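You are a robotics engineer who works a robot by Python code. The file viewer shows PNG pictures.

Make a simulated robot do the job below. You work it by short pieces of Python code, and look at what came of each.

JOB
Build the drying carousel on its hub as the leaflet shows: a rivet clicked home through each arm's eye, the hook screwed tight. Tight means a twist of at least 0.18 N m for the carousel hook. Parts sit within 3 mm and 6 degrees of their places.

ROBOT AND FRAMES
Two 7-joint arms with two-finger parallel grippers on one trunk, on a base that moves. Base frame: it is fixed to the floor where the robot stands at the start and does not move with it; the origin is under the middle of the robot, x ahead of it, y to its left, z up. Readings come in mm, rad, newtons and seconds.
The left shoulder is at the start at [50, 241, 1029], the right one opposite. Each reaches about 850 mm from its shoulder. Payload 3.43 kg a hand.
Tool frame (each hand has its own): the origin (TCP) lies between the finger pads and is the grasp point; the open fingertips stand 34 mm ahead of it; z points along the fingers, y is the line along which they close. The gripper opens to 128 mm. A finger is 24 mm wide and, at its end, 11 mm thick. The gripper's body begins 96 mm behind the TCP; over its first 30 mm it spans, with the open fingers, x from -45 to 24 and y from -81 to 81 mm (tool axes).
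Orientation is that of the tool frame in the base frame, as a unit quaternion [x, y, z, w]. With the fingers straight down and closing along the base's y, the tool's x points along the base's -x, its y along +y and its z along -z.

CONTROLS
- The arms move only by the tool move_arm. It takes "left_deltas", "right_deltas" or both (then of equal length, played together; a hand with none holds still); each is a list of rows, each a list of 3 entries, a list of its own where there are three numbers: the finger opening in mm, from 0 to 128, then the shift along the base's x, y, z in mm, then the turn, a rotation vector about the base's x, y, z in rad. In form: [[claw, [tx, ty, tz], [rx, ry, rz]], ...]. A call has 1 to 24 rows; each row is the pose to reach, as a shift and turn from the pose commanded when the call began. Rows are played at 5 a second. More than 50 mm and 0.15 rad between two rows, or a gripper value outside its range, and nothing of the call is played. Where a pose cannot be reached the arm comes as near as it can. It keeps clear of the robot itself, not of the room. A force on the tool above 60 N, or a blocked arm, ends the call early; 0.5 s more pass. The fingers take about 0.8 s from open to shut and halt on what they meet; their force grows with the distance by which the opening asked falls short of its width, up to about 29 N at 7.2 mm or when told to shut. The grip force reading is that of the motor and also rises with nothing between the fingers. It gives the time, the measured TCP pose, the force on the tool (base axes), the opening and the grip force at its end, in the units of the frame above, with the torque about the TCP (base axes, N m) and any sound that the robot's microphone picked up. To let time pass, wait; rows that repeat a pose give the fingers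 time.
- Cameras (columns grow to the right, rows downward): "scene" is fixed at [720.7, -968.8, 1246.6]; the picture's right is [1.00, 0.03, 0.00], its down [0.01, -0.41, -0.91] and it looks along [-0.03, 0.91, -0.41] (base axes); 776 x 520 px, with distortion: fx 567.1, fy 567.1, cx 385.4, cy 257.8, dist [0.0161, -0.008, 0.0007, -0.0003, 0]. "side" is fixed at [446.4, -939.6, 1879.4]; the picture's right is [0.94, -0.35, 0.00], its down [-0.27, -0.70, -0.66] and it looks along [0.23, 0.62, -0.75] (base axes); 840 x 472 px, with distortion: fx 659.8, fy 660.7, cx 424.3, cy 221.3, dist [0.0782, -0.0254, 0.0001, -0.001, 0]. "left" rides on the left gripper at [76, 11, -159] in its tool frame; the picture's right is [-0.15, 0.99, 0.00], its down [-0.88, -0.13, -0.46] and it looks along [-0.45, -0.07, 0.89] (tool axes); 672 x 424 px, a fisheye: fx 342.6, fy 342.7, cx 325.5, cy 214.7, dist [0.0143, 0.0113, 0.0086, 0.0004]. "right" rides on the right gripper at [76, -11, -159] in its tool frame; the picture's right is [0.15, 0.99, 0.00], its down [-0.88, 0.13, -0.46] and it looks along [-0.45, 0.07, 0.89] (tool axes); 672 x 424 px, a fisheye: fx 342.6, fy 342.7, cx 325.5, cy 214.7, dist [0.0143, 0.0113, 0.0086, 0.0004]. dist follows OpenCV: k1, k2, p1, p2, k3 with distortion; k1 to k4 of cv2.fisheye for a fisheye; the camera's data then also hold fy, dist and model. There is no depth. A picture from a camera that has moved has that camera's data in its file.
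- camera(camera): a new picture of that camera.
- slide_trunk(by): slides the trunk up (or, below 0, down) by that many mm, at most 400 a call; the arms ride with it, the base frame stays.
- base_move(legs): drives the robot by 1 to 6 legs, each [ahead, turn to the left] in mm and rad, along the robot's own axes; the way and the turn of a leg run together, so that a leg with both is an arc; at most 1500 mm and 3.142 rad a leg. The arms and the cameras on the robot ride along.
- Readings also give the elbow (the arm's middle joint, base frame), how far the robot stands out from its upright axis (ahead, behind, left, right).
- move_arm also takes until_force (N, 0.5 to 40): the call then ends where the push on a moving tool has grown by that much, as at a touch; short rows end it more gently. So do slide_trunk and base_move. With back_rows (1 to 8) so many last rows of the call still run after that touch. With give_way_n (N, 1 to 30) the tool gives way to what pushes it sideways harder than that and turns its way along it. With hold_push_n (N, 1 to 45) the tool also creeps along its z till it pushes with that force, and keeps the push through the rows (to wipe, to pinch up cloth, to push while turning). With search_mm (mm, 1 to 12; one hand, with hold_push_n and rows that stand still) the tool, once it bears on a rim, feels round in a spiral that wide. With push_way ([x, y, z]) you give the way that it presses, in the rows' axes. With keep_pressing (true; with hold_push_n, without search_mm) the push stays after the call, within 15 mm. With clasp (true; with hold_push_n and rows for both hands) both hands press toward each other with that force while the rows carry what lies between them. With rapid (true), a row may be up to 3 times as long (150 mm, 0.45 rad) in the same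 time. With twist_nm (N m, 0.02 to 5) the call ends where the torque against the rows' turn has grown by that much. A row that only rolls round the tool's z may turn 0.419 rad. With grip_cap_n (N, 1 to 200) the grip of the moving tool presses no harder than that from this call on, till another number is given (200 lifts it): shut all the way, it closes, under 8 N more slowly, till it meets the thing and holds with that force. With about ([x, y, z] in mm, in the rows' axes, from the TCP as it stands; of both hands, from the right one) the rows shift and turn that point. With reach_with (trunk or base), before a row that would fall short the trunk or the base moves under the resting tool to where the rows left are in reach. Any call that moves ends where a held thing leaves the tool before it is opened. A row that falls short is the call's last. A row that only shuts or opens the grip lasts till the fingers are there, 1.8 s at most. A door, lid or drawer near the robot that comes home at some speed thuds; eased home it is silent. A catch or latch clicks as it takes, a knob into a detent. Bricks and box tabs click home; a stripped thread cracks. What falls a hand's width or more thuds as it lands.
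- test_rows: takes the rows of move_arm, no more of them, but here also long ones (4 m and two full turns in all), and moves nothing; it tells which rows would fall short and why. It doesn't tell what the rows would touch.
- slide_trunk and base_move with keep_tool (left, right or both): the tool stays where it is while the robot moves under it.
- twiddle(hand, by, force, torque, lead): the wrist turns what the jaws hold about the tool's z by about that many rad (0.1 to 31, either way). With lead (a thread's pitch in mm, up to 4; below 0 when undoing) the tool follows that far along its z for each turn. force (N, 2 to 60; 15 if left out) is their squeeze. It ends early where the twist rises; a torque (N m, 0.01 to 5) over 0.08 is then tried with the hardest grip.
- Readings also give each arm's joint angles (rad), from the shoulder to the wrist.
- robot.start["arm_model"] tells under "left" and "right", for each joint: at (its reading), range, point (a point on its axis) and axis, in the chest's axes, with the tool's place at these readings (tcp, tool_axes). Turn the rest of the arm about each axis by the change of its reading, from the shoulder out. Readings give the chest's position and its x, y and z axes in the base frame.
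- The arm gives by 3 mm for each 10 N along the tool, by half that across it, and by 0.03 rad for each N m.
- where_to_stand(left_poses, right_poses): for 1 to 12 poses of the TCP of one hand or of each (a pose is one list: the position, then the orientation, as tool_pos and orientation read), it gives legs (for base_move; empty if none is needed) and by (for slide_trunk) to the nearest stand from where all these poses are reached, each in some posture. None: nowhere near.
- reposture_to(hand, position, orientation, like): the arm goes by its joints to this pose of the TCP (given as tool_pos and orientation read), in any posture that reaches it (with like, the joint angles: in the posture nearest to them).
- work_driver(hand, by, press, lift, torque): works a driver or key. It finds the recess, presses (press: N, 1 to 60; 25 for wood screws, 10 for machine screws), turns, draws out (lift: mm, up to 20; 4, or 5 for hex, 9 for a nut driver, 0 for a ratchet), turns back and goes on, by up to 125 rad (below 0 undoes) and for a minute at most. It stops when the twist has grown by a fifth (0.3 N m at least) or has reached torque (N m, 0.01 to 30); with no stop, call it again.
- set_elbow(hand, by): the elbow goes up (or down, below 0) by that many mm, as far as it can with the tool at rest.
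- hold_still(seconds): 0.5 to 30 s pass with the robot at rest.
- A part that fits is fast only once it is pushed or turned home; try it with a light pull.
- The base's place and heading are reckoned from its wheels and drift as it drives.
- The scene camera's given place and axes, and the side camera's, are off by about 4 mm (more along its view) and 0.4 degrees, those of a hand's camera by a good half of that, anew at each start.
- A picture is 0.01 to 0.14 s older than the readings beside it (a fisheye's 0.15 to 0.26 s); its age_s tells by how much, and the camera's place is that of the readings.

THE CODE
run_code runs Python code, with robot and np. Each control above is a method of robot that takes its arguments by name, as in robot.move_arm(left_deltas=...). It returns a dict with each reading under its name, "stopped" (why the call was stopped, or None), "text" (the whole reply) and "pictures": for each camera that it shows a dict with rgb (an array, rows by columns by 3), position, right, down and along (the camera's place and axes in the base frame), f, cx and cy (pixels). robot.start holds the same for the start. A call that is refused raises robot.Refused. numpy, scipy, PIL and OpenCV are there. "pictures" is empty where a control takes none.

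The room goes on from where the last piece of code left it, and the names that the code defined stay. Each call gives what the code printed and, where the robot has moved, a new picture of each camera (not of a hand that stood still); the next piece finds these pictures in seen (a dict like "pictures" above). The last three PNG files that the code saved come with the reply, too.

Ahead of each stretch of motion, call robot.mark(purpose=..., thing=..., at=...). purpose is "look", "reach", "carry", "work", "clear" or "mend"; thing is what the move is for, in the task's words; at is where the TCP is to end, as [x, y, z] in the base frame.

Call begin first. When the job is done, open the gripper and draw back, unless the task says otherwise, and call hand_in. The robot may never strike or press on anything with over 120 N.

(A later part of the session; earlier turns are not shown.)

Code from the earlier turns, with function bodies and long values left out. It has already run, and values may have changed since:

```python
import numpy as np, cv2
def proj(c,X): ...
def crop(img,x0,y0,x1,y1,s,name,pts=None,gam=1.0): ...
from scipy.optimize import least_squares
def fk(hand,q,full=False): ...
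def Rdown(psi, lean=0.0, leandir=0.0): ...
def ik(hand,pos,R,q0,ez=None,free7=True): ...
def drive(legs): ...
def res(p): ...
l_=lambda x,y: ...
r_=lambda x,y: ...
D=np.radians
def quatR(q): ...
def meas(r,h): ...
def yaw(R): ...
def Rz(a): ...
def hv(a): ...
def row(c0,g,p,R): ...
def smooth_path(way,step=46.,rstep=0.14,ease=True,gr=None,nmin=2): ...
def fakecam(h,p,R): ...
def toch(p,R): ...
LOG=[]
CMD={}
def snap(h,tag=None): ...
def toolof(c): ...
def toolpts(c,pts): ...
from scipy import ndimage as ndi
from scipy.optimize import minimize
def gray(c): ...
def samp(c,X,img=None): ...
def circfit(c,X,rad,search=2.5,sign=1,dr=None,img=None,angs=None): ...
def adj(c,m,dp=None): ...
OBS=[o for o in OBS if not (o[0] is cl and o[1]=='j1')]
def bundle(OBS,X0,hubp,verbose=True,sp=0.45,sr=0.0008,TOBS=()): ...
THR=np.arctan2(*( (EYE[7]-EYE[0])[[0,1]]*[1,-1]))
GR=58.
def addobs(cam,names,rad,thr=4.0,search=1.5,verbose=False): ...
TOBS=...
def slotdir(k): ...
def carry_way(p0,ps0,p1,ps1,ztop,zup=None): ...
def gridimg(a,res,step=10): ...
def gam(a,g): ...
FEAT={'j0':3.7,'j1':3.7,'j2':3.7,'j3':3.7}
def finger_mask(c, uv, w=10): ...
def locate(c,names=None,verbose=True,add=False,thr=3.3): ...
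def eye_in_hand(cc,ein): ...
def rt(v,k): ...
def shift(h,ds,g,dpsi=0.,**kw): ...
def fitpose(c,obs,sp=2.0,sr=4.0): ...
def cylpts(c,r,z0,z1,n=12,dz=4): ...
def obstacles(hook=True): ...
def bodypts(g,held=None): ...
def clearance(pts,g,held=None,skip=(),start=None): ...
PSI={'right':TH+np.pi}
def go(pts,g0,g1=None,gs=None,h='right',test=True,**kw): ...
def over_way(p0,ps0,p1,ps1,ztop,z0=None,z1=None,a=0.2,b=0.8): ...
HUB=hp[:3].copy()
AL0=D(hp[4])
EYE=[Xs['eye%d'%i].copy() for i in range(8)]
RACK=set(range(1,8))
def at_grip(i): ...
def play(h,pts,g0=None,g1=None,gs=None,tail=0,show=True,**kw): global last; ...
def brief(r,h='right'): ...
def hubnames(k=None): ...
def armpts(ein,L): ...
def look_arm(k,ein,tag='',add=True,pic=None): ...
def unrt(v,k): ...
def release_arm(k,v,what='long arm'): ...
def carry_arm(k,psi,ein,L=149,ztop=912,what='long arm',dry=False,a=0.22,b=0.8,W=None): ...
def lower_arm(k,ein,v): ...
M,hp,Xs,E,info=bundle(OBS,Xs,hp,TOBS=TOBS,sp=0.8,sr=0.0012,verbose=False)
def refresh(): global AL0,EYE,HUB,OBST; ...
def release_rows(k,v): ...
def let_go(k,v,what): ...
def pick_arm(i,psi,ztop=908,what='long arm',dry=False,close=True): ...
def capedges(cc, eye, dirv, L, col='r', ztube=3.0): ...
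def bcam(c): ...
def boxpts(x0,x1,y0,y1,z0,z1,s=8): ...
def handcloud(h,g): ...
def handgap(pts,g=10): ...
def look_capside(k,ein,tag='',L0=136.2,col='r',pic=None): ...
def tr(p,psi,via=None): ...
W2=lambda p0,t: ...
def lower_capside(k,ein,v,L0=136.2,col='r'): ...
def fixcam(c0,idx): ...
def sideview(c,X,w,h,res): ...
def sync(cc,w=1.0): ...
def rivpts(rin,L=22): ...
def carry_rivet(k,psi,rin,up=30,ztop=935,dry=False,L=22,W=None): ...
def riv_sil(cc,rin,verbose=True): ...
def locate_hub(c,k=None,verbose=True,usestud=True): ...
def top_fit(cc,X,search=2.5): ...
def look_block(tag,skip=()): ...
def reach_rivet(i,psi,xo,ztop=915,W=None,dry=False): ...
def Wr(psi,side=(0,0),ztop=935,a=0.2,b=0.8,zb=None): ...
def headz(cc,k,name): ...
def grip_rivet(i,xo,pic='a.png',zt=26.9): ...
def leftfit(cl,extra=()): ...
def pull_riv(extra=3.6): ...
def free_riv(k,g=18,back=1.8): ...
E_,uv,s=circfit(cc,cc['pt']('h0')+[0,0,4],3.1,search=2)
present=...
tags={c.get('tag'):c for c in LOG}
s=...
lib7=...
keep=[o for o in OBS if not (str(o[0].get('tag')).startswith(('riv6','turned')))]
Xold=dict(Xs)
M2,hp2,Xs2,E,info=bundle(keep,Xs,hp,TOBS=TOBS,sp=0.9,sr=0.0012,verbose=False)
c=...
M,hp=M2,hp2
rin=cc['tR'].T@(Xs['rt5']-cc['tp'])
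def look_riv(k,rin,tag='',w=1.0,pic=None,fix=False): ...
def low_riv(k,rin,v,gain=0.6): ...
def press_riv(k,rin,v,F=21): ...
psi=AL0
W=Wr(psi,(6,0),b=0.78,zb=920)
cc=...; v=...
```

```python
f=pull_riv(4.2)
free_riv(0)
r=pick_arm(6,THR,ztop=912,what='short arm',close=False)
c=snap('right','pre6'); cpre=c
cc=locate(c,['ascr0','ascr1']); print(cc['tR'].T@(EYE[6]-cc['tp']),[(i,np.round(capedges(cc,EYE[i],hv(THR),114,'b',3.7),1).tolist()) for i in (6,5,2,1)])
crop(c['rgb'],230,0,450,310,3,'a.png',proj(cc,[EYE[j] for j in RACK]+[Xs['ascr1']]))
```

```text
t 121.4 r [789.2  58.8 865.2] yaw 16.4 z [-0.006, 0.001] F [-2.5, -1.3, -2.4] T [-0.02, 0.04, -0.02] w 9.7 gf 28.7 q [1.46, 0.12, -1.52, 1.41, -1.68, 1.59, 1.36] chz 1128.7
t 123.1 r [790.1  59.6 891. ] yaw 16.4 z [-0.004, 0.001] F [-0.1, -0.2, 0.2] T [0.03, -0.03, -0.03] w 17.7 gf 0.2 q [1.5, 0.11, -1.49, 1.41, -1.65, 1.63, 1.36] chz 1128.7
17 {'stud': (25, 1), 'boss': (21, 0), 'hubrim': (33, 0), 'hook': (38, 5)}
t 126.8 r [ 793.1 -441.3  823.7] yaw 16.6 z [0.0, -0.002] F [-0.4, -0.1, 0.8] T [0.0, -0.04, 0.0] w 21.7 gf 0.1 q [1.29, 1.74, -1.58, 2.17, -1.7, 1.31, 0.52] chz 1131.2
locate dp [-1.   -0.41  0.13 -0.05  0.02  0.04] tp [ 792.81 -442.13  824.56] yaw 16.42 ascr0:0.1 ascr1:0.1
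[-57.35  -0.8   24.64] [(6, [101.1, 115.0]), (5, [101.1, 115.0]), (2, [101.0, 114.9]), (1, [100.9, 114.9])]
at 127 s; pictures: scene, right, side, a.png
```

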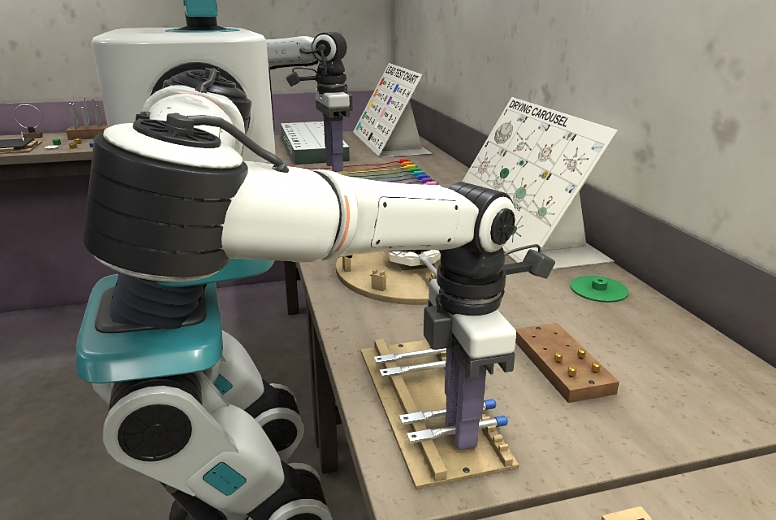

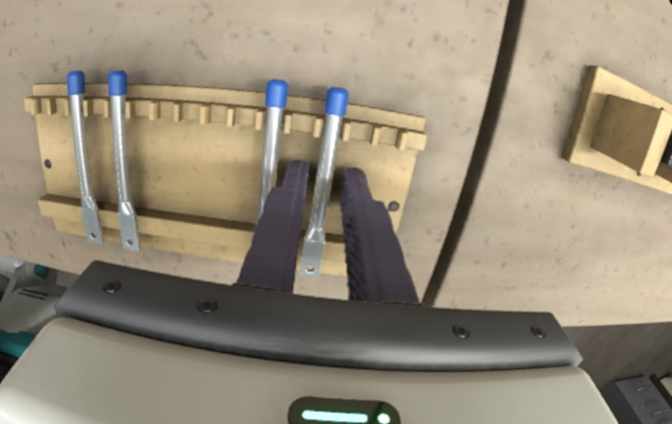

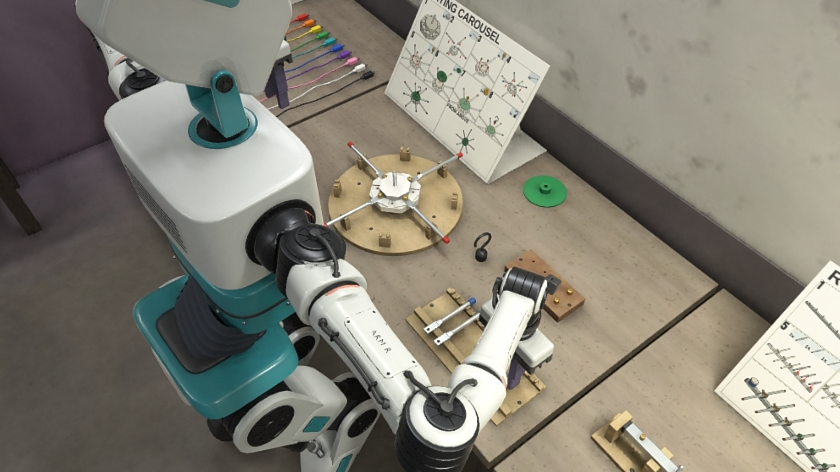

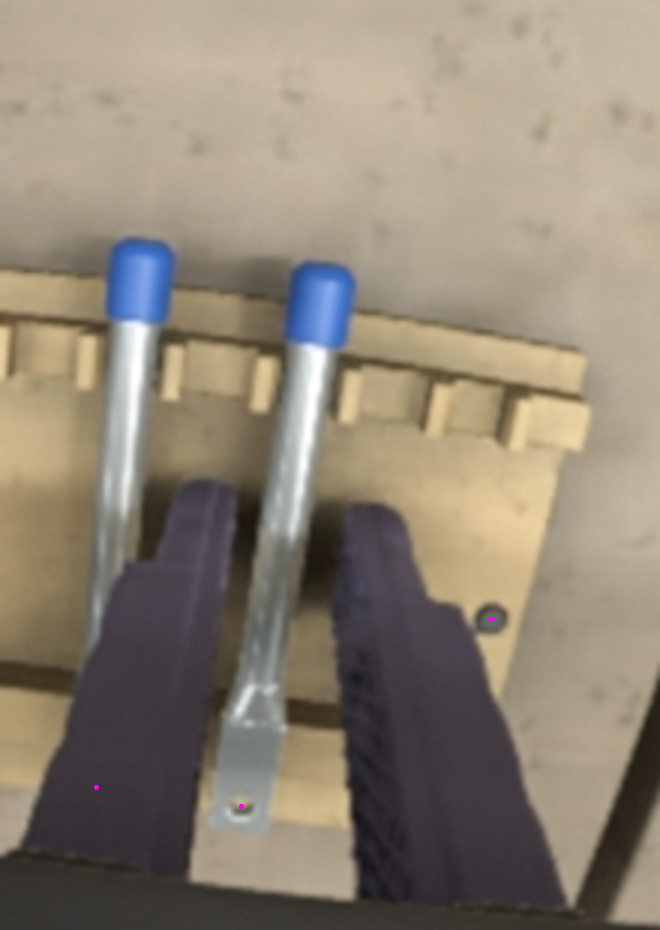

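```python
r=shift('right',[[0,0,0]],0); RACK.discard(6)
ein=np.array([-57.5,0,24.4]); CMD['right']=(np.array([793.0,-441.8,824.3]),CMD['right'][1])
ref=[c for c in LOG if c['tag']=='park2'][0]
def lmeas(cl):
    cc=adj(cl,M['left']); cc['g']=gray(cl); o={}
    for n in ('j0','j3','h1','h3'):
        C,uv,s=circfit(cc,Xs[n],FEAT[n],search=4,dr=1.4); o[n]=(C,s)
    return o
cl=snap('left','w'); A_=lmeas(ref); B_=lmeas(cl)
dj=np.mean([B_[n][0]-A_[n][0] for n in ('j0','j3')],0)
for n in A_: print(n,B_[n][0]-A_[n][0]-dj,round(A_[n][1],1),round(B_[n][1],1), rt(B_[n][0]-A_[n][0]-dj,int(n[1])) if n[0]=='h' else '')
crop(cl['rgb'],0,200,110,310,8,'c.png',gam=1.3)
psi=AL0+3*np.pi/4
W3=lambda p0,t:[[*p0,PSI['right']],[p0[0],p0[1],p0[2]+32,PSI['right']],[*(p0+0.2*(t-p0))[:2],908,D(36)],[*(p0+0.65*(t-p0))[:2]+[-25,-8],915,D(112)],[*(p0+0.9*(t-p0))[:2]+[-12,0],905,D(145)],[t[0],t[1],t[2]+16,psi],[*t,psi]]
pts=carry_arm(3,psi,ein,L=115,dry=True,W=W3); print(handgap(pts))
for t,p,a in pts: print(p.round(),round(np.degrees(a)),(p+Rdown(a)@[-65,0,27]).round())
```

```text
t 127.3 r [ 793.1 -441.   823.6] yaw 16.6 z [0.0, -0.002] F [0.2, 0.8, 0.4] T [0.04, 0.04, 0.02] w 7.5 gf 29.0 q [1.29, 1.74, -1.58, 2.17, -1.7, 1.31, 0.52] chz 1131.2
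j0 [0.23 0.14 0.  ] 6.2 7.0 
j3 [-0.23 -0.14  0.  ] 7.2 7.8 
h1 [-0.09 -0.76  0.  ] 6.8 7.4 [-0.71 -0.28  0.  ]
h3 [-0.05 -1.28  0.  ] 6.3 7.5 [-0.57  1.15  0.  ]
18 {'stud': (27, 15), 'boss': (4, 17), 'hubrim': (10, 17), 'posts': (4, 17)}
(107, 15)
[ 793. -442.  848.] 16 [ 731. -460.  821.]
[ 788. -420.  882.] 20 [ 727. -443.  855.]
[ 778. -382.  898.] 27 [ 720. -411.  871.]
[ 767. -341.  907.] 35 [ 714. -378.  880.]
[ 754. -301.  910.] 45 [ 708. -347.  883.]
[ 740. -267.  912.] 55 [ 703. -320.  885.]
[ 727. -236.  913.] 66 [ 701. -295.  886.]
[ 714. -207.  914.] 77 [ 699. -270.  887.]
[ 702. -177.  914.] 88 [ 699. -242.  887.]
[ 690. -146.  915.] 98 [ 700. -211.  888.]
[ 680. -111.  915.] 109 [ 702. -173.  888.]
[672. -72. 914.] 120 [ 705. -128.  887.]
[665. -30. 912.] 131 [707. -79. 885.]
[659.  13. 908.] 140 [709. -29. 881.]
[656.  55. 902.] 147 [711.  20. 875.]
[655.  93. 884.] 151 [712.  62. 857.]
[655.  94. 865.] 152 [712.  63. 838.]
[655.  94. 865.] 152 [712.  63. 838.]
at 127 s; pictures: scene, right, side, c.png
```

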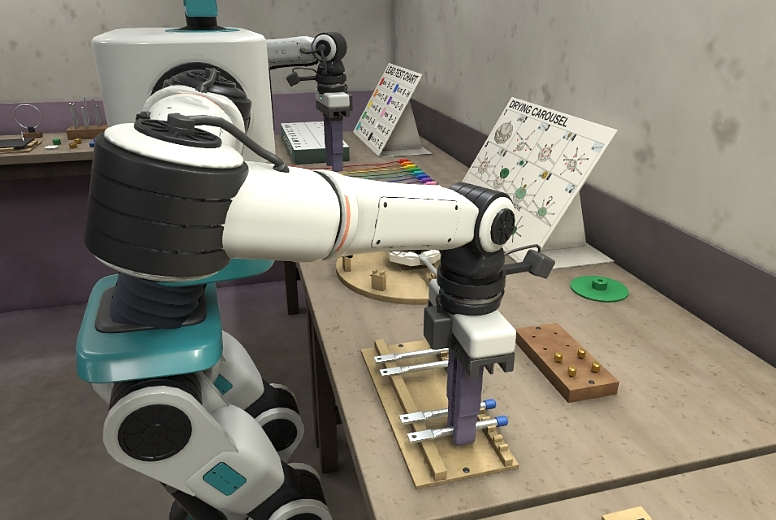

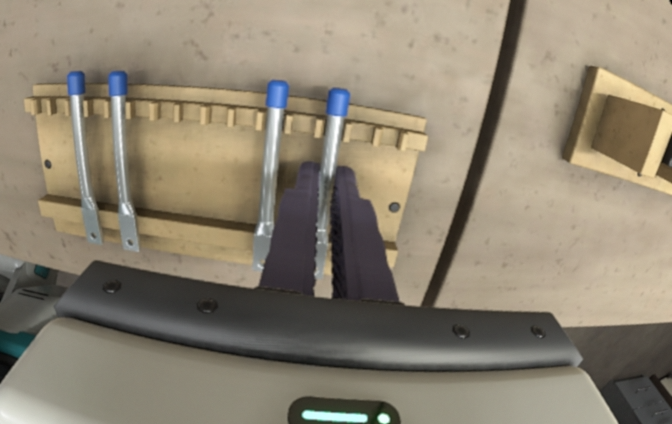

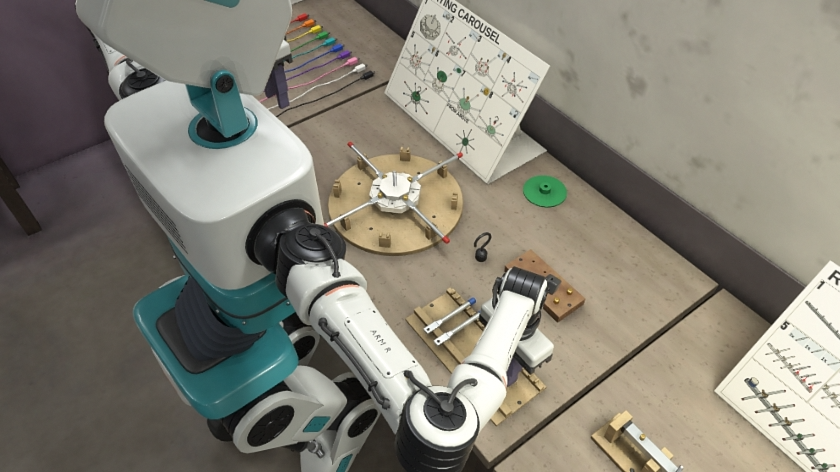

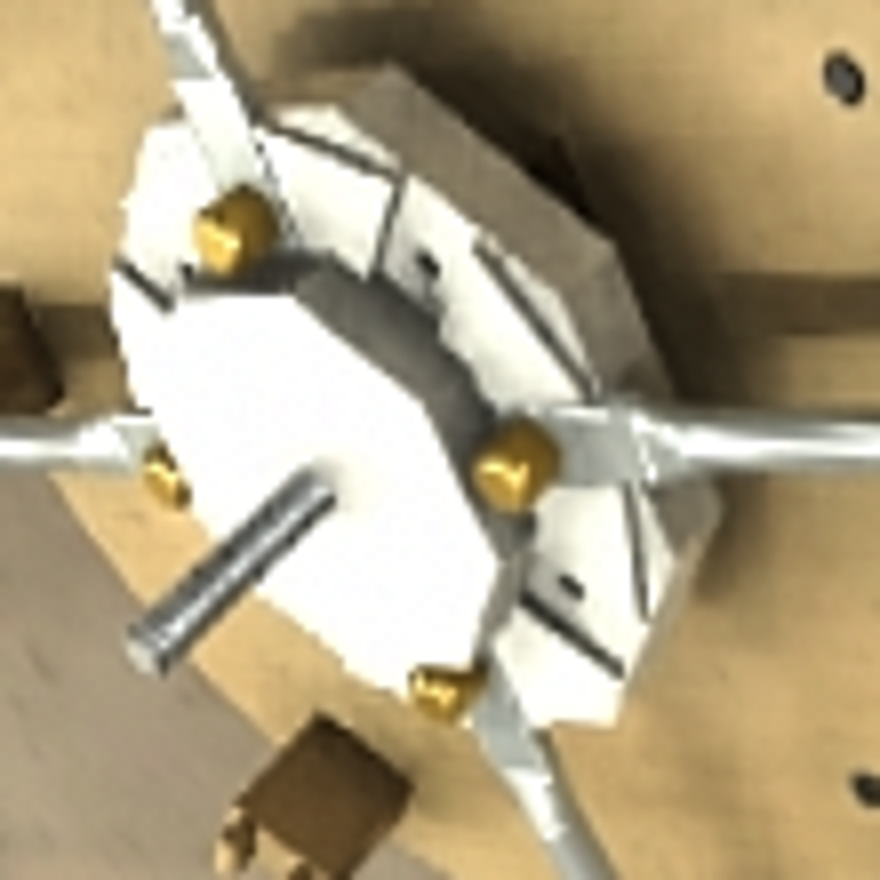

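```python
lib13=r'''
def gold(cc,X,zc=None):
    """centre of a rivet head's golden outline; returns the pixel and the area ratio against the model"""
    a=np.asarray(cc['rgb'],float); im=(a[...,0]+a[...,1]-2*a[...,2])/(a.sum(2)+60)
    an=np.linspace(0,2*np.pi,40,endpoint=False); e=np.stack([np.cos(an),np.sin(an),0*an],1)
    def hull(C):
        Pn=np.r_[C+5.5*e+[0,0,-4.3],C+5.5*e+[0,0,3.6],C+4.3*e+[0,0,5]]
        uv=proj(cc,Pn).astype(np.float32); H=cv2.convexHull(uv)[:,0].astype(float)
        H=np.r_[H,H[:1]]; s=np.r_[0,np.cumsum(np.linalg.norm(np.diff(H,axis=0),axis=1))]; t=np.linspace(0,s[-1],48,endpoint=False)
        Q=np.stack([np.interp(t,s,H[:,0]),np.interp(t,s,H[:,1])],1); T=np.roll(Q,-1,0)-np.roll(Q,1,0); N=np.stack([T[:,1],-T[:,0]],1); N/=np.linalg.norm(N,axis=1)[:,None]
        if ((Q-Q.mean(0))*N).sum()<0: N=-N
        return Q,N
    Q,N=hull(np.asarray(X,float)); S=lambda U:ndi.map_coordinates(im,[U[:,1],U[:,0]],order=1,mode='nearest')
    def sc(d):
        v=S(Q+d-1.3*N)-S(Q+d+1.3*N); return -np.mean(np.clip(v,-0.1,0.5))
    g=np.arange(-4,4.1,0.5); b=min((sc(np.array([x,y])),x,y) for x in g for y in g)
    s=minimize(sc,b[1:],method='Nelder-Mead',options=dict(xatol=0.01,fatol=1e-5,initial_simplex=np.array(b[1:])+np.array([[0,0],[.4,0],[0,.4]])))
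    return proj(cc,X)+s.x,-s.fun
RIVETED={0,2,4,6}
HS=np.zeros(3)
def locate_hub(c,k=None,verbose=True,usestud=True,z0=0.,prior=(.5,.5,10),heads=True):
    h=c['hand']; names=hubnames(k)+(['stud'] if usestud else [])+(['g%d'%j for j in RIVETED if j!=k] if heads else [])
    for j in range(8): Xs['g%d'%j]=np.r_[Xs['h%d'%j][:2],832.2]
    x0=np.r_[0,0,z0,0,0,0,HS]; x=x0.copy(); sc_=np.array([1,1,1,1e-3,1e-3,1e-3])
    def pt(n,x): return Xs[n] if n[0]=='j' else HUB+Rz(x[8]*1e-3)@(Xs[n]-HUB)+[x[6],x[7],0]
    for search in (4.0,1.0):
        cc=adj(c,M[h],x[:6]*sc_); cc['g']=gray(c); obs=[]
        for n in names:
            X=pt(n,x); u=proj(cc,X); v=X-cc['position']; ang=np.degrees(np.arccos(-v[2]/np.linalg.norm(v)))
            if not(8<u[0]<664 and 8<u[1]<288) or ang>50 or finger_mask(c,u,7 if n[0]!='g' else 10): continue
            if n[0]=='g':
                uv,s=gold(cc,X)
                if s>0.12: obs.append((n,uv,0.35+ang/150))
                continue
            C,uv,s=circfit(cc,X,FEAT[n],search=search) if FEAT[n]>0 else circfit(cc,X,-FEAT[n],search=search,sign=-1,dr=0.6)
            if s>(3.3 if n[0]!='j' else 2.8) and np.linalg.norm(C-X)<search+1: obs.append((n,uv,(0.15 if n[0]!='h' else 0.3)+ang/150))
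        def f(x):
            d=adj(c,M[h],x[:6]*sc_)
            return np.concatenate([(proj(d,pt(n,x))-uv)/s for n,uv,s in obs]+[(x-x0)/[1.3,1.3,2.0,1.,1.,1.5,*prior]])
        x=least_squares(f,x,loss='soft_l1',f_scale=1.5).x
    cc=adj(c,M[h],x[:6]*sc_); cc['g']=gray(c); cc['n']=len(obs); cc['pt']=lambda n:pt(n,x); cc['hs']=x[6:]
    if verbose: print('locate',x[:6],'hub shift',x[6:],'tp',cc['tp'],' '.join('%s:%.1f'%(n,np.linalg.norm(proj(cc,pt(n,x))-uv)) for n,uv,s in obs))
    return cc
'''
open('lib13.py','w').write(lib13); exec(lib13)
tags={c.get('tag'):c for c in LOG}
RIVETED={2,4,6}; cc=locate_hub(tags['rel riv4'],None,z0=-5)
RIVETED={0,2,4,6}; c=tags['rel riv0']; cc=locate_hub(c,None,z0=-5)
crop(c['rgb'],170,60,480,310,4,'a.png',proj(cc,[cc['pt'](n) for n in ('g0','g2','g4','g6','stud','j0','j1','j3')]+[np.r_[cc['pt']('stud')[:2],839]]),gam=1.2)
```

```text
locate [-0.6   0.78 -6.59  1.36 -0.17 -0.16] hub shift [-0.07  0.02 16.66] tp [695.84  31.51 885.68] j1:0.2 j3:0.1 h1:0.1 h3:0.8 h5:0.2 h7:0.2 stud:0.8 g2:0.6 g4:1.1 g6:0.6
locate [ 0.84 -0.87  0.42 -0.14  0.05 -0.41] hub shift [-0.17 -0.35 -4.36] tp [791.13  60.66 890.21] j0:0.1 j1:0.2 j3:0.2 g0:0.3
at 127 s; pictures: a.png
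```

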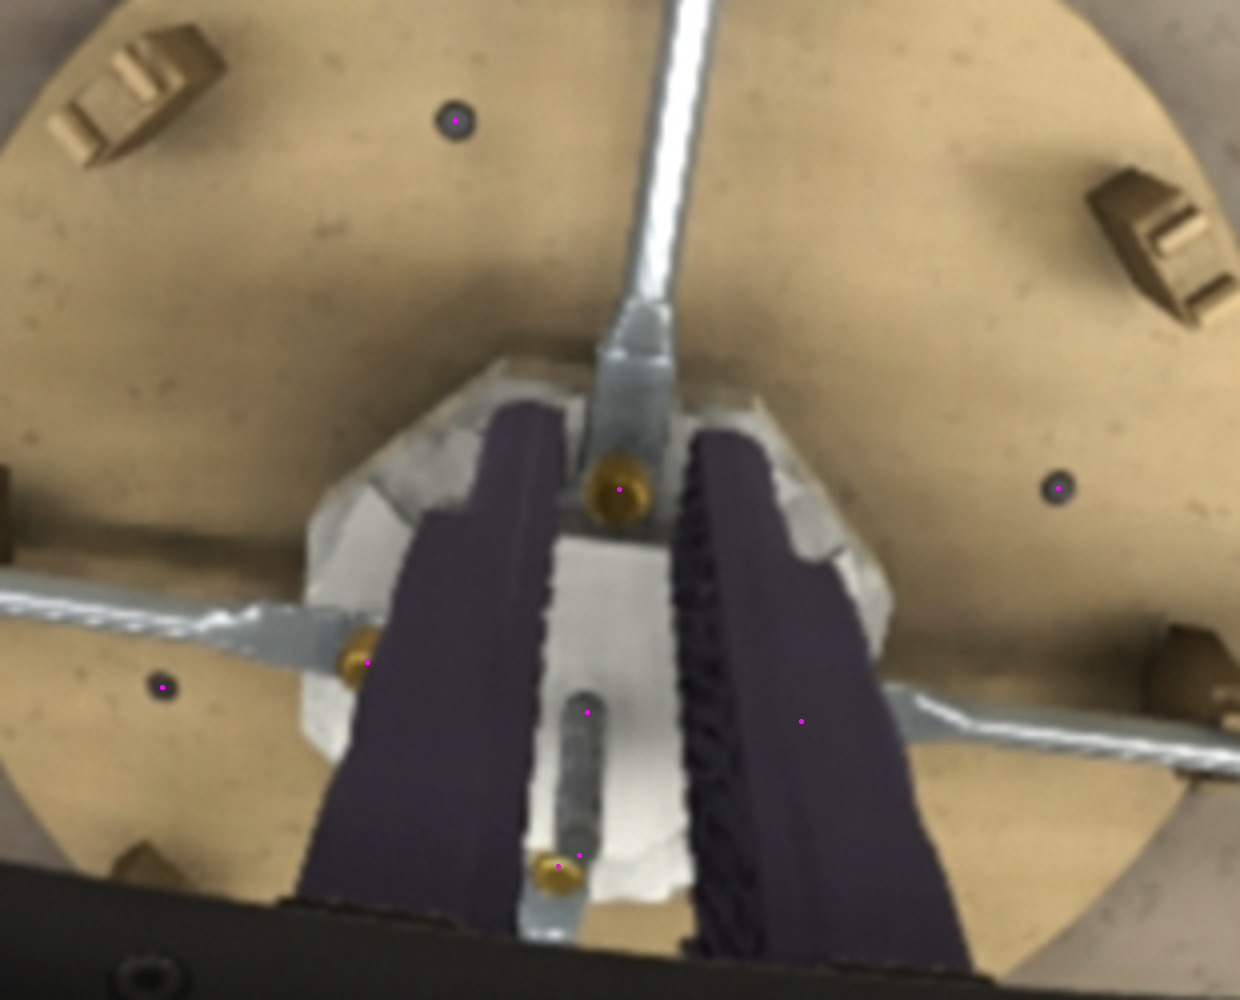

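```python
p0=CMD['right'][0]; t1=np.array([694,-22,915.])
W=[[*p0,PSI['right']],[p0[0],p0[1],p0[2]+32,PSI['right']],[*(p0+0.26*(t1-p0))[:2],906,D(38)],[*t1,D(116)]]
pts=smooth_path(W,step=46,rstep=0.16); t_,p_,a_=pts[-1]; pts[-1]=(1,p_-[0,1.5,0],a_-0.005); pts.append((1,p_,a_))
print(len(pts),clearance(pts,8,armpts(ein,115),start=CMD['right']))
robot.mark(purpose="carry",thing="short arm",at=[658.0,92.5,851.0])
r=go(pts,0,rapid=True)
c=snap('right','pass hub'); cc=locate_hub(c,None,prior=(.7,.7,15)); sync(cc,0.5)
crop(c['rgb'],270,0,520,220,5,'a.png',proj(cc,[cc['pt'](n) for n in ('g0','g2','g4','g6','stud','j0','j1','j2','j3','h1','h3','h5','h7')]+[np.r_[cc['pt']('stud')[:2],839]]),gam=1.3)
```

```text
15 {}
t 130.6 r [693.2 -22.7 916. ] yaw 116.1 z [0.003, 0.001] F [0.7, 0.2, 0.2] T [0.02, -0.01, -0.02] w 7.5 gf 29.4 q [1.51, 0.3, -1.45, 1.98, -1.58, 1.69, 0.01] chz 1131.7
locate [-0.64 -1.09  0.99 -0.    0.4  -3.6 ] hub shift [ 0.17 -0.46  5.23] tp [692.99 -22.59 916.1 ] j0:0.5 j1:0.4 j2:0.2 h1:0.2 h3:0.2 h5:0.2 h7:1.1 stud:1.4 g0:0.4 g2:0.6 g4:1.2 g6:0.1
at 131 s; pictures: scene, right, side, a.png
```

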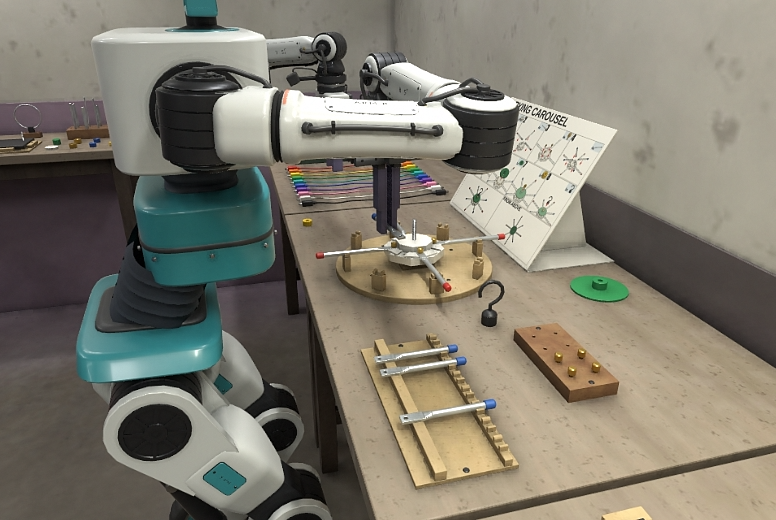

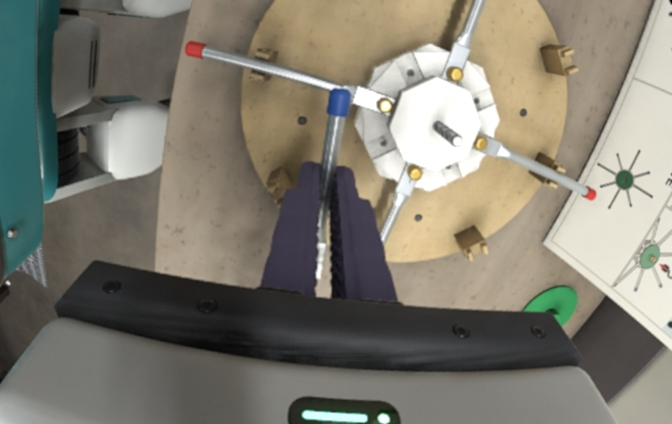

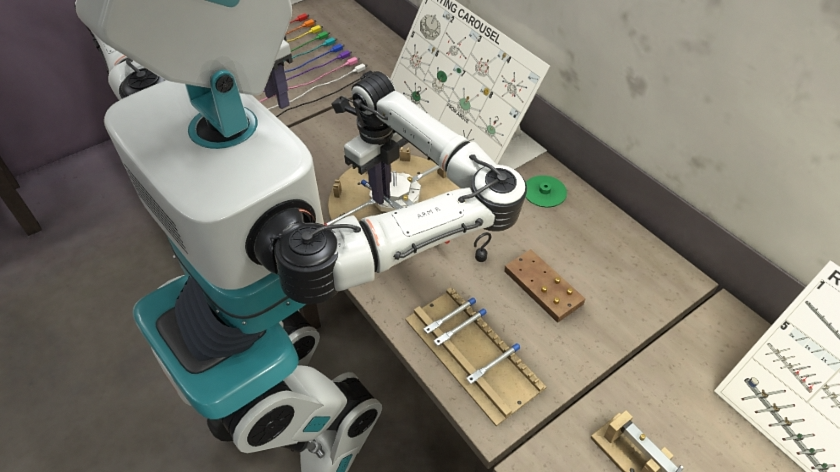

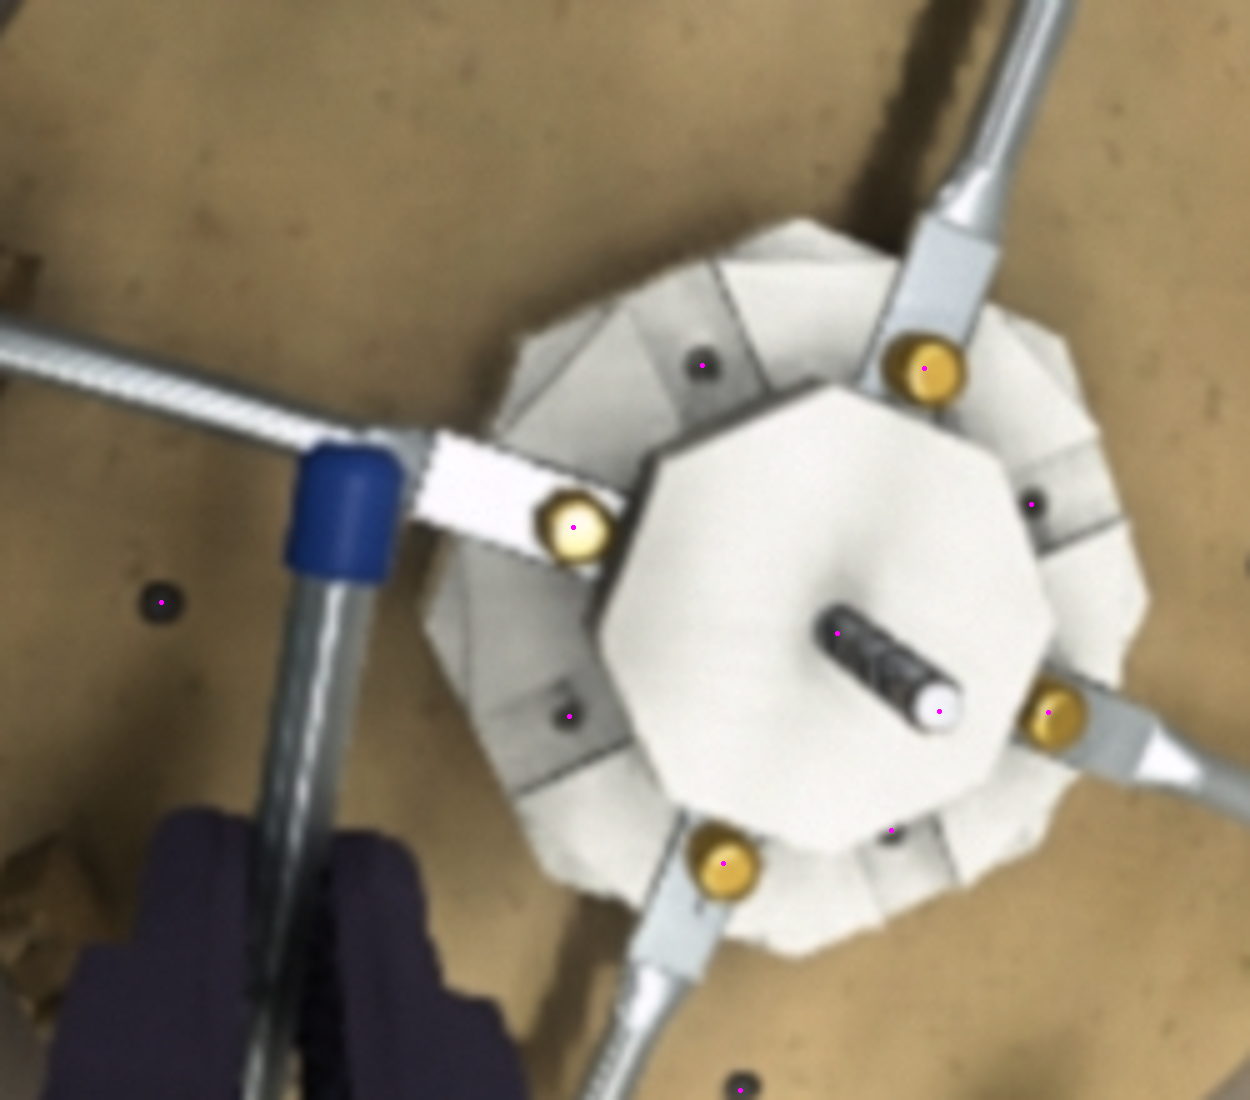

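```python
HS=np.array([0.17,-0.5,7.0])
def hole(k): return HUB+Rz(HS[2]*1e-3)@(Xs['h%d'%k]-HUB)+[HS[0],HS[1],0]
def look_capside(k,ein,tag='',L0=136.2,col='r',pic=None,w=1.0):
    c=snap('right','arm%d %s'%(k,tag)); cc=locate_hub(c,k,usestud=False,heads=False,prior=(.05,.05,1))
    if cc['n']>=2: sync(cc,w)
    R=cc['tR']; e=cc['tp']+R@ein
    s0,s1=capedges(cc,e,R[:,0],L0+13,col,3.7)
    e2=ein+[s0-L0,0,0]; e=cc['tp']+R@e2; v=rt(e-hole(k),k)
    dy=(slotdir(k)-yaw(R)+np.pi)%(2*np.pi)-np.pi
    print('in hand',e2,'eye-hole (radial,across,up)',v,'yaw err %.2f'%np.degrees(dy))
    return e2,v,cc
def lower_capside(k,ein,v,L0=136.2,col='r'):
    d=unrt((np.array([0.9,0,9.0])-v)*[0.7,0.7,1],k)
    r=shift('right',[d*[1,1,0.55],d*[1,1,0.95],d],0,show=False)
    ein,v,cc=look_capside(k,ein,'low',L0,col)
    d=unrt(np.array([0.2-v[0],-v[1],0])*0.85,k); dz=v[2]-1.0
    r=shift('right',[d+[0,0,-dz*f] for f in (0.15,0.45,0.75,1.0)],0,until_force=2.5)
    ein,v,cc=look_capside(k,ein,'down',L0,col)
    cl=snap('left','watch%d'%k); crop(cl['rgb'],10,190,120,290,9,'b.png',gam=1.2)
    return ein,v,cc
psi=AL0+3*np.pi/4
W3=lambda p0,t:[[*p0,PSI['right']],[*(p0+0.62*(t-p0))[:2]+[-14,-4],908,D(142)],[t[0],t[1],t[2]+16,psi],[*t,psi]]
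pts=carry_arm(3,psi,ein,L=115,dry=True,W=W3)
r=carry_arm(3,psi,ein,L=115,W=W3,what='short arm')
ein,v,cc=look_capside(3,ein,'hover',101.15,'b',w=0.7)
if abs(v[1])<4 and 0<v[0]<8 and cc['n']>=2: ein,v,cc=lower_capside(3,ein,v,101.15,'b')
```

```text
7 {'stud': (28, 4), 'boss': (4, 6), 'hubrim': (10, 6), 'posts': (4, 6)}
7 {'stud': (28, 4), 'boss': (4, 6), 'hubrim': (10, 6), 'posts': (4, 6)}
t 132.5 r [656.   95.  862.5] yaw 151.8 z [-0.002, 0.0] F [-0.8, 0.6, -0.4] T [0.0, 0.03, 0.03] w 7.5 gf 29.4 q [1.46, -0.09, -1.57, 1.58, -1.68, 1.59, -0.62] chz 1131.7
locate [-0.54  0.28 -0.31  0.22  0.   -1.26] hub shift [ 0.17 -0.5   7.  ] tp [653.61  94.9  863.26] j2:0.7 j3:0.3
in hand [-57.6   0.   24.4] eye-hole (radial,across,up) [ 5.22 -0.53 16.55] yaw err -0.00
locate [ 0.13 -0.26 -0.6  -0.04  0.    0.23] hub shift [ 0.17 -0.5   7.  ] tp [657.63  93.57 858.06] j2:0.1 j3:0.1
in hand [-57.6   0.   24.4] eye-hole (radial,across,up) [ 1.06 -1.49 11.31] yaw err -0.15
t 134.6 r [658.8  91.2 848.7] yaw 151.6 z [0.0, 0.0] F [-0.2, -0.1, 0.8] T [-0.02, -0.09, -0.01] w 7.5 gf 29.3 q [1.44, -0.08, -1.59, 1.58, -1.7, 1.57, -0.63] chz 1131.7
   >> stopped in row 4 (right hand): the force on the tool changed by as much as was asked; the commanded pose now lies on the row's line, as far along as the tool got
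locate [ 0.26  0.58  0.74 -0.09 -0.    0.54] hub shift [ 0.17 -0.5   7.  ] tp [657.87  91.9  849.95] j2:0.2 j3:0.1
in hand [-57.6   0.   24.4] eye-hole (radial,across,up) [ 0.03 -0.08  3.25] yaw err -0.13
at 135 s; pictures: scene, right, side, b.png
```

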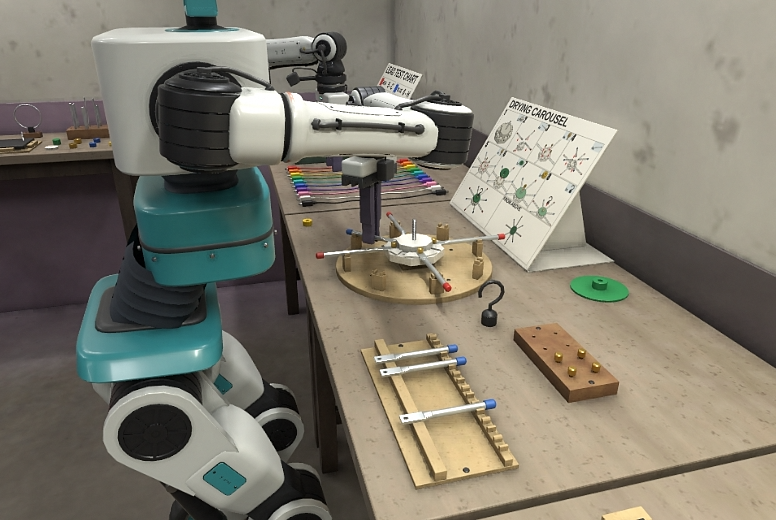

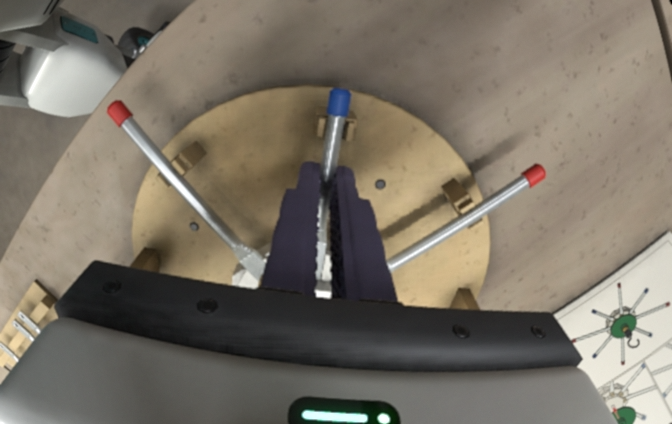

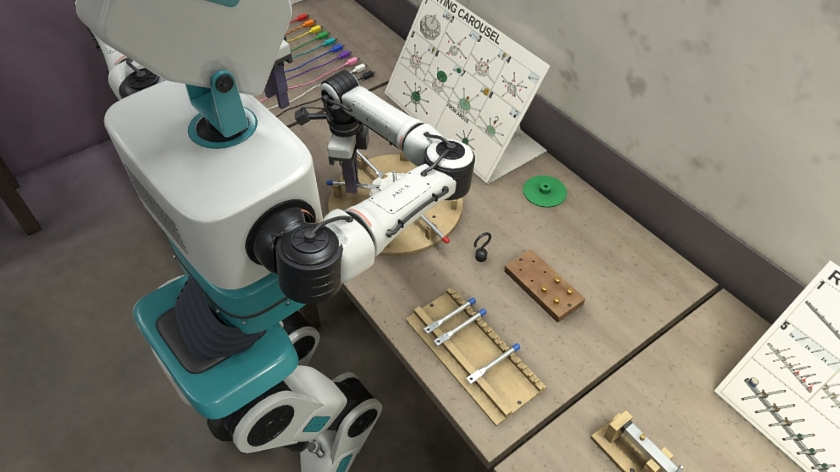

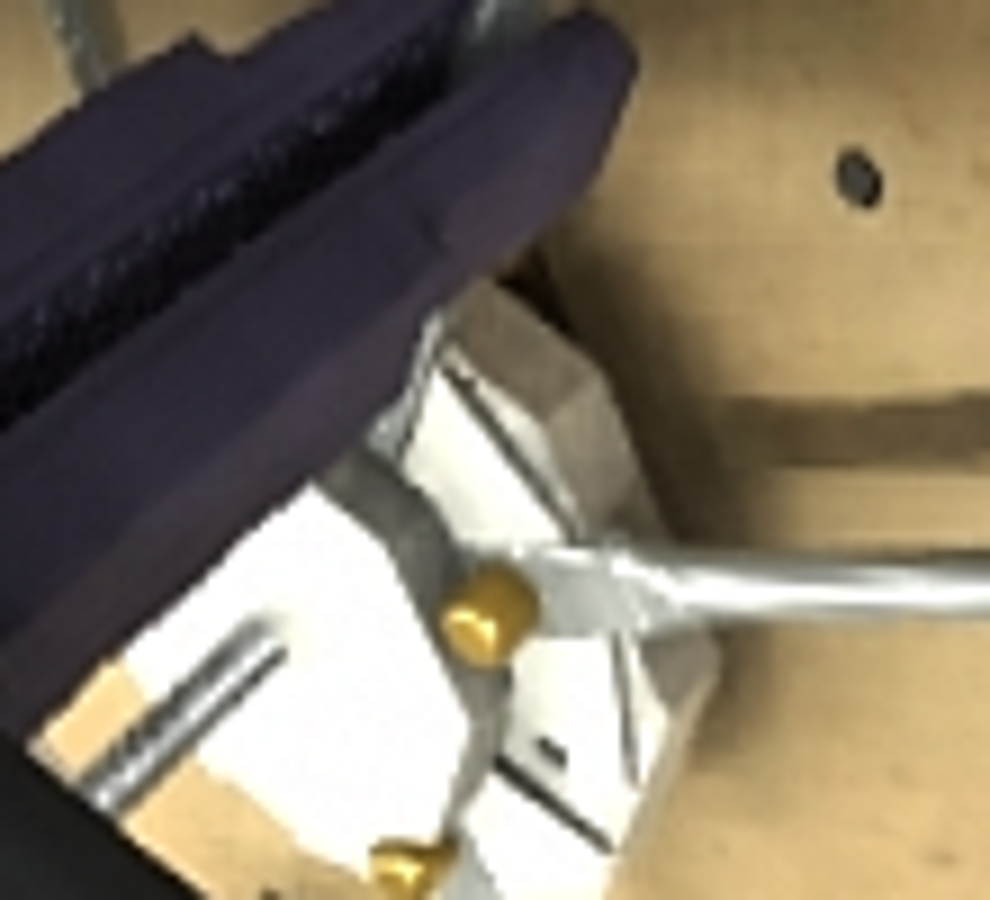

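```python
r=let_go(3,v,'short arm')
g5=EYE[5]+GR*hv(THR); p1=HUB+101*hv(slotdir(1))
chain=[([700,-150,908],D(175)),([g5[0],g5[1],860],THR+np.pi),([g5[0],g5[1],825],THR+np.pi),([g5[0],g5[1],900],THR+np.pi),([800,-50,925],D(225)),([p1[0],p1[1],868],D(241.5)),([p1[0],p1[1],848],D(241.5))]
t=robot.test_rows(right_deltas=[row(CMD['right'],22,p,Rdown(a)) for p,a in chain]); print(t['text'])
def at_grip(i):
    c=snap('right','grip%d'%i); RACK.discard(i)
    cc=locate(c,['eye%d'%j for j in RACK]+['ascr0','ascr1'],add=False)
    if cc['n']>=2: sync(cc,0.7)
    C,uv,s=circfit(cc,EYE[i],3.1,search=3)
    ein=cc['tR'].T@(C-cc['tp']); print('eye',C-EYE[i],'in hand',ein,round(s,1)); return ein,c
if 'every row' in t['text']:
    r=pick_arm(5,THR+np.pi,what='short arm')
    ein,c=at_grip(5)
```

```text
t 136.2 r [658.2  90.2 865. ] yaw 151.6 z [0.0, 0.0] F [-0.7, -0.2, -0.6] T [0.01, 0.02, 0.0] w 21.9 gf 0.1 q [1.46, -0.07, -1.56, 1.59, -1.68, 1.59, -0.62] chz 1131.7
every row is in reach
18 {'boss': (36, 2), 'hubrim': (31, 0), 'posts': (15, 0)}
t 140.4 r [ 783.8 -409.9  823.3] yaw -163.7 z [-0.002, 0.002] F [-0.5, 1.9, 0.1] T [0.06, -0.02, 0.11] w 7.7 gf 28.8 q [1.22, 1.69, -1.51, 2.23, -1.72, 1.32, -2.5] chz 1131.7
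locate dp [-0.21 -0.01 -0.66  0.08 -0.   -0.03] tp [ 784.06 -411.39  823.46] yaw -163.77 eye1:0.1 eye2:0.1 ascr0:0.2 ascr1:0.1
eye [ 0.43 -0.89  0.  ] in hand [57.52 -0.34 23.61] 7.4
at 140 s; pictures: scene, right, side
```

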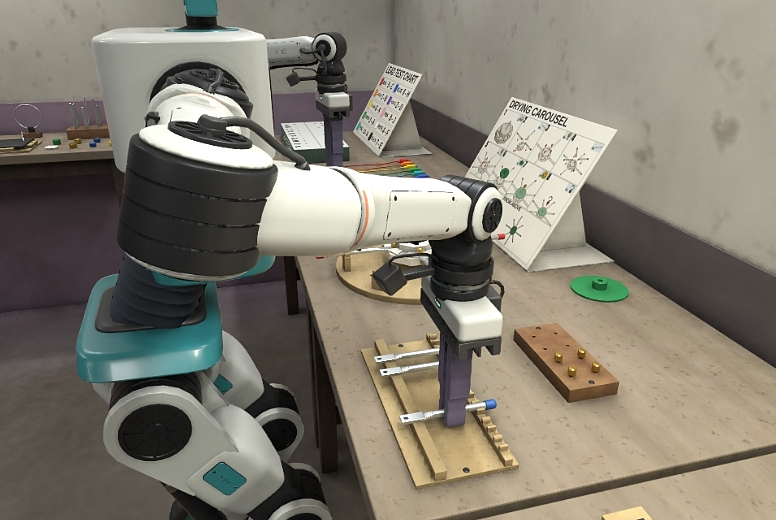

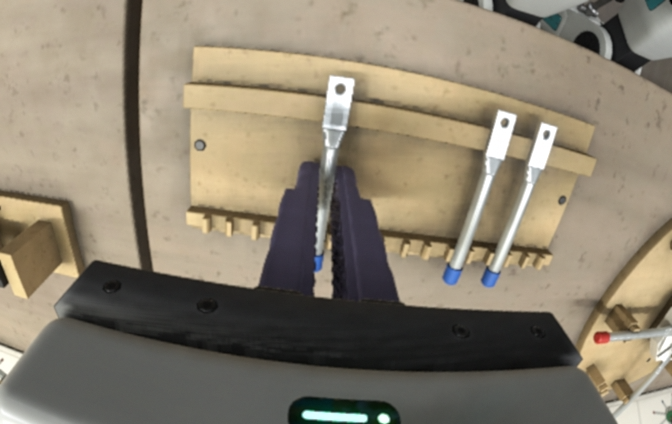

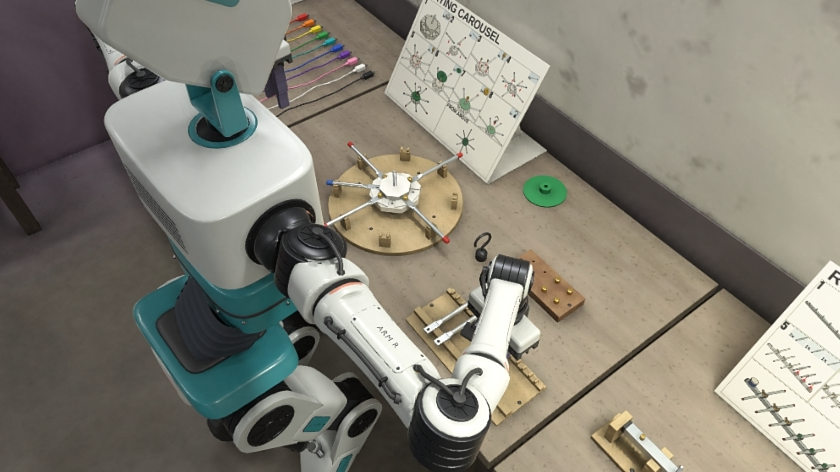

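```python
def look_arm(k,ein,tag='',pic=None,w=1.0):
    global HS
    c=snap('right','arm%d %s'%(k,tag)); cc=locate_hub(c,k,prior=(.3,.3,6))
    if cc['n']>=3: sync(cc,w)
    e2,e,s=eye_in_hand(cc,ein); v=rt(e-cc['pt']('h%d'%k),k)
    dy=(slotdir(k)+np.pi-yaw(cc['tR'])+np.pi)%(2*np.pi)-np.pi
    print('in hand',e2,'eye-hole (radial,across,up)',v,'score %.1f'%s,'yaw err %.2f'%np.degrees(dy))
    if pic: crop(c['rgb'],260,0,420,160,6,pic,None,gam=1.5)
    return e2,v,cc
def lower_arm(k,ein,v):
    d=unrt((np.array([0.6,0,9.0])-v)*[0.8,0.7,1],k)
    r=shift('right',[d*[1,1,0.55],d*[1,1,0.95],d],0,show=False)
    ein,v,cc=look_arm(k,ein,'low',pic='b.png')
    d=unrt(np.array([0.15-v[0],-v[1],0])*0.85,k); dz=v[2]-1.0
    r=shift('right',[d+[0,0,-dz*f] for f in (0.15,0.45,0.75,1.0)],0,until_force=2.5)
    ein,v,cc=look_arm(k,ein,'down',pic='a.png')
    return ein,v,cc
psi=AL0+np.pi+np.pi/4
W1=lambda p0,t:[[*p0,PSI['right']],[p0[0],p0[1],p0[2]+32,PSI['right']],[*(p0+0.2*(t-p0))[:2]+[8,0],908,D(203)],[*(p0+0.76*(t-p0))[:2]+[30,0],915,D(232)],[*(p0+0.94*(t-p0))[:2]+[16,4],900,D(239)],[t[0],t[1],t[2]+14,psi],[*t,psi]]
pts=carry_arm(1,psi,ein,L=115,dry=True,W=W1)
r=carry_arm(1,psi,ein,L=115,W=W1,what='short arm')
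if r is not None:
    ein,v,cc=look_arm(1,ein,'hover',w=0.7)
    if abs(v[1])<4 and 0<v[0]<8 and cc['n']>=3: ein,v,cc=lower_arm(1,ein,v)
```

```text
16 {'stud': (22, 13), 'boss': (4, 15), 'hubrim': (10, 15), 'posts': (4, 15), 'hook': (20, 6)}
16 {'stud': (22, 13), 'boss': (4, 15), 'hubrim': (10, 15), 'posts': (4, 15), 'hook': (20, 6)}
t 143.9 r [791.  133.7 862.4] yaw -118.7 z [0.004, -0.002] F [-0.3, -0.4, -0.5] T [0.0, -0.03, 0.01] w 7.7 gf 29.2 q [1.47, -0.16, -1.53, 1.01, -1.69, 1.56, -2.68] chz 1133.3
locate [-2.09  2.07  0.76  0.02  0.19  0.47] hub shift [-0.09 -0.47  8.52] tp [789.57 134.41 864.52] j0:0.2 j3:0.0 g0:0.6 g2:0.3
in hand [58.23  0.08 23.61] eye-hole (radial,across,up) [ 1.49  1.89 18.66] score 4.2 yaw err 0.15
locate [-0.5   1.74  3.73 -0.    0.19 -0.13] hub shift [-0.05 -0.46  8.85] tp [791.11 133.52 858.15] j0:0.2 j3:0.1 g0:1.1 g2:0.6
in hand [58.22 -0.08 23.61] eye-hole (radial,across,up) [ 1.4   0.03 12.33] score 4.6 yaw err 0.19
t 145.9 r [792.3 132.7 849.1] yaw -118.7 z [0.004, -0.002] F [-0.1, 0.2, 0.5] T [-0.04, 0.03, 0.02] w 7.7 gf 29.1 q [1.45, -0.16, -1.55, 1.01, -1.7, 1.54, -2.69] chz 1133.3
   >> stopped in row 4 (right hand): the force on the tool changed by as much as was asked; the commanded pose now lies on the row's line, as far along as the tool got
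locate [-0.57 -0.26  0.1  -0.12  0.17 -0.13] hub shift [-0.04 -0.56  7.53] tp [791.51 132.88 849.77] j0:0.3 j3:0.1 g0:1.3 g2:0.9
in hand [58.3   0.08 23.61] eye-hole (radial,across,up) [ 1.05 -0.32  3.93] score 3.9 yaw err 0.19
at 146 s; pictures: scene, right, side, b.png, a.png
```

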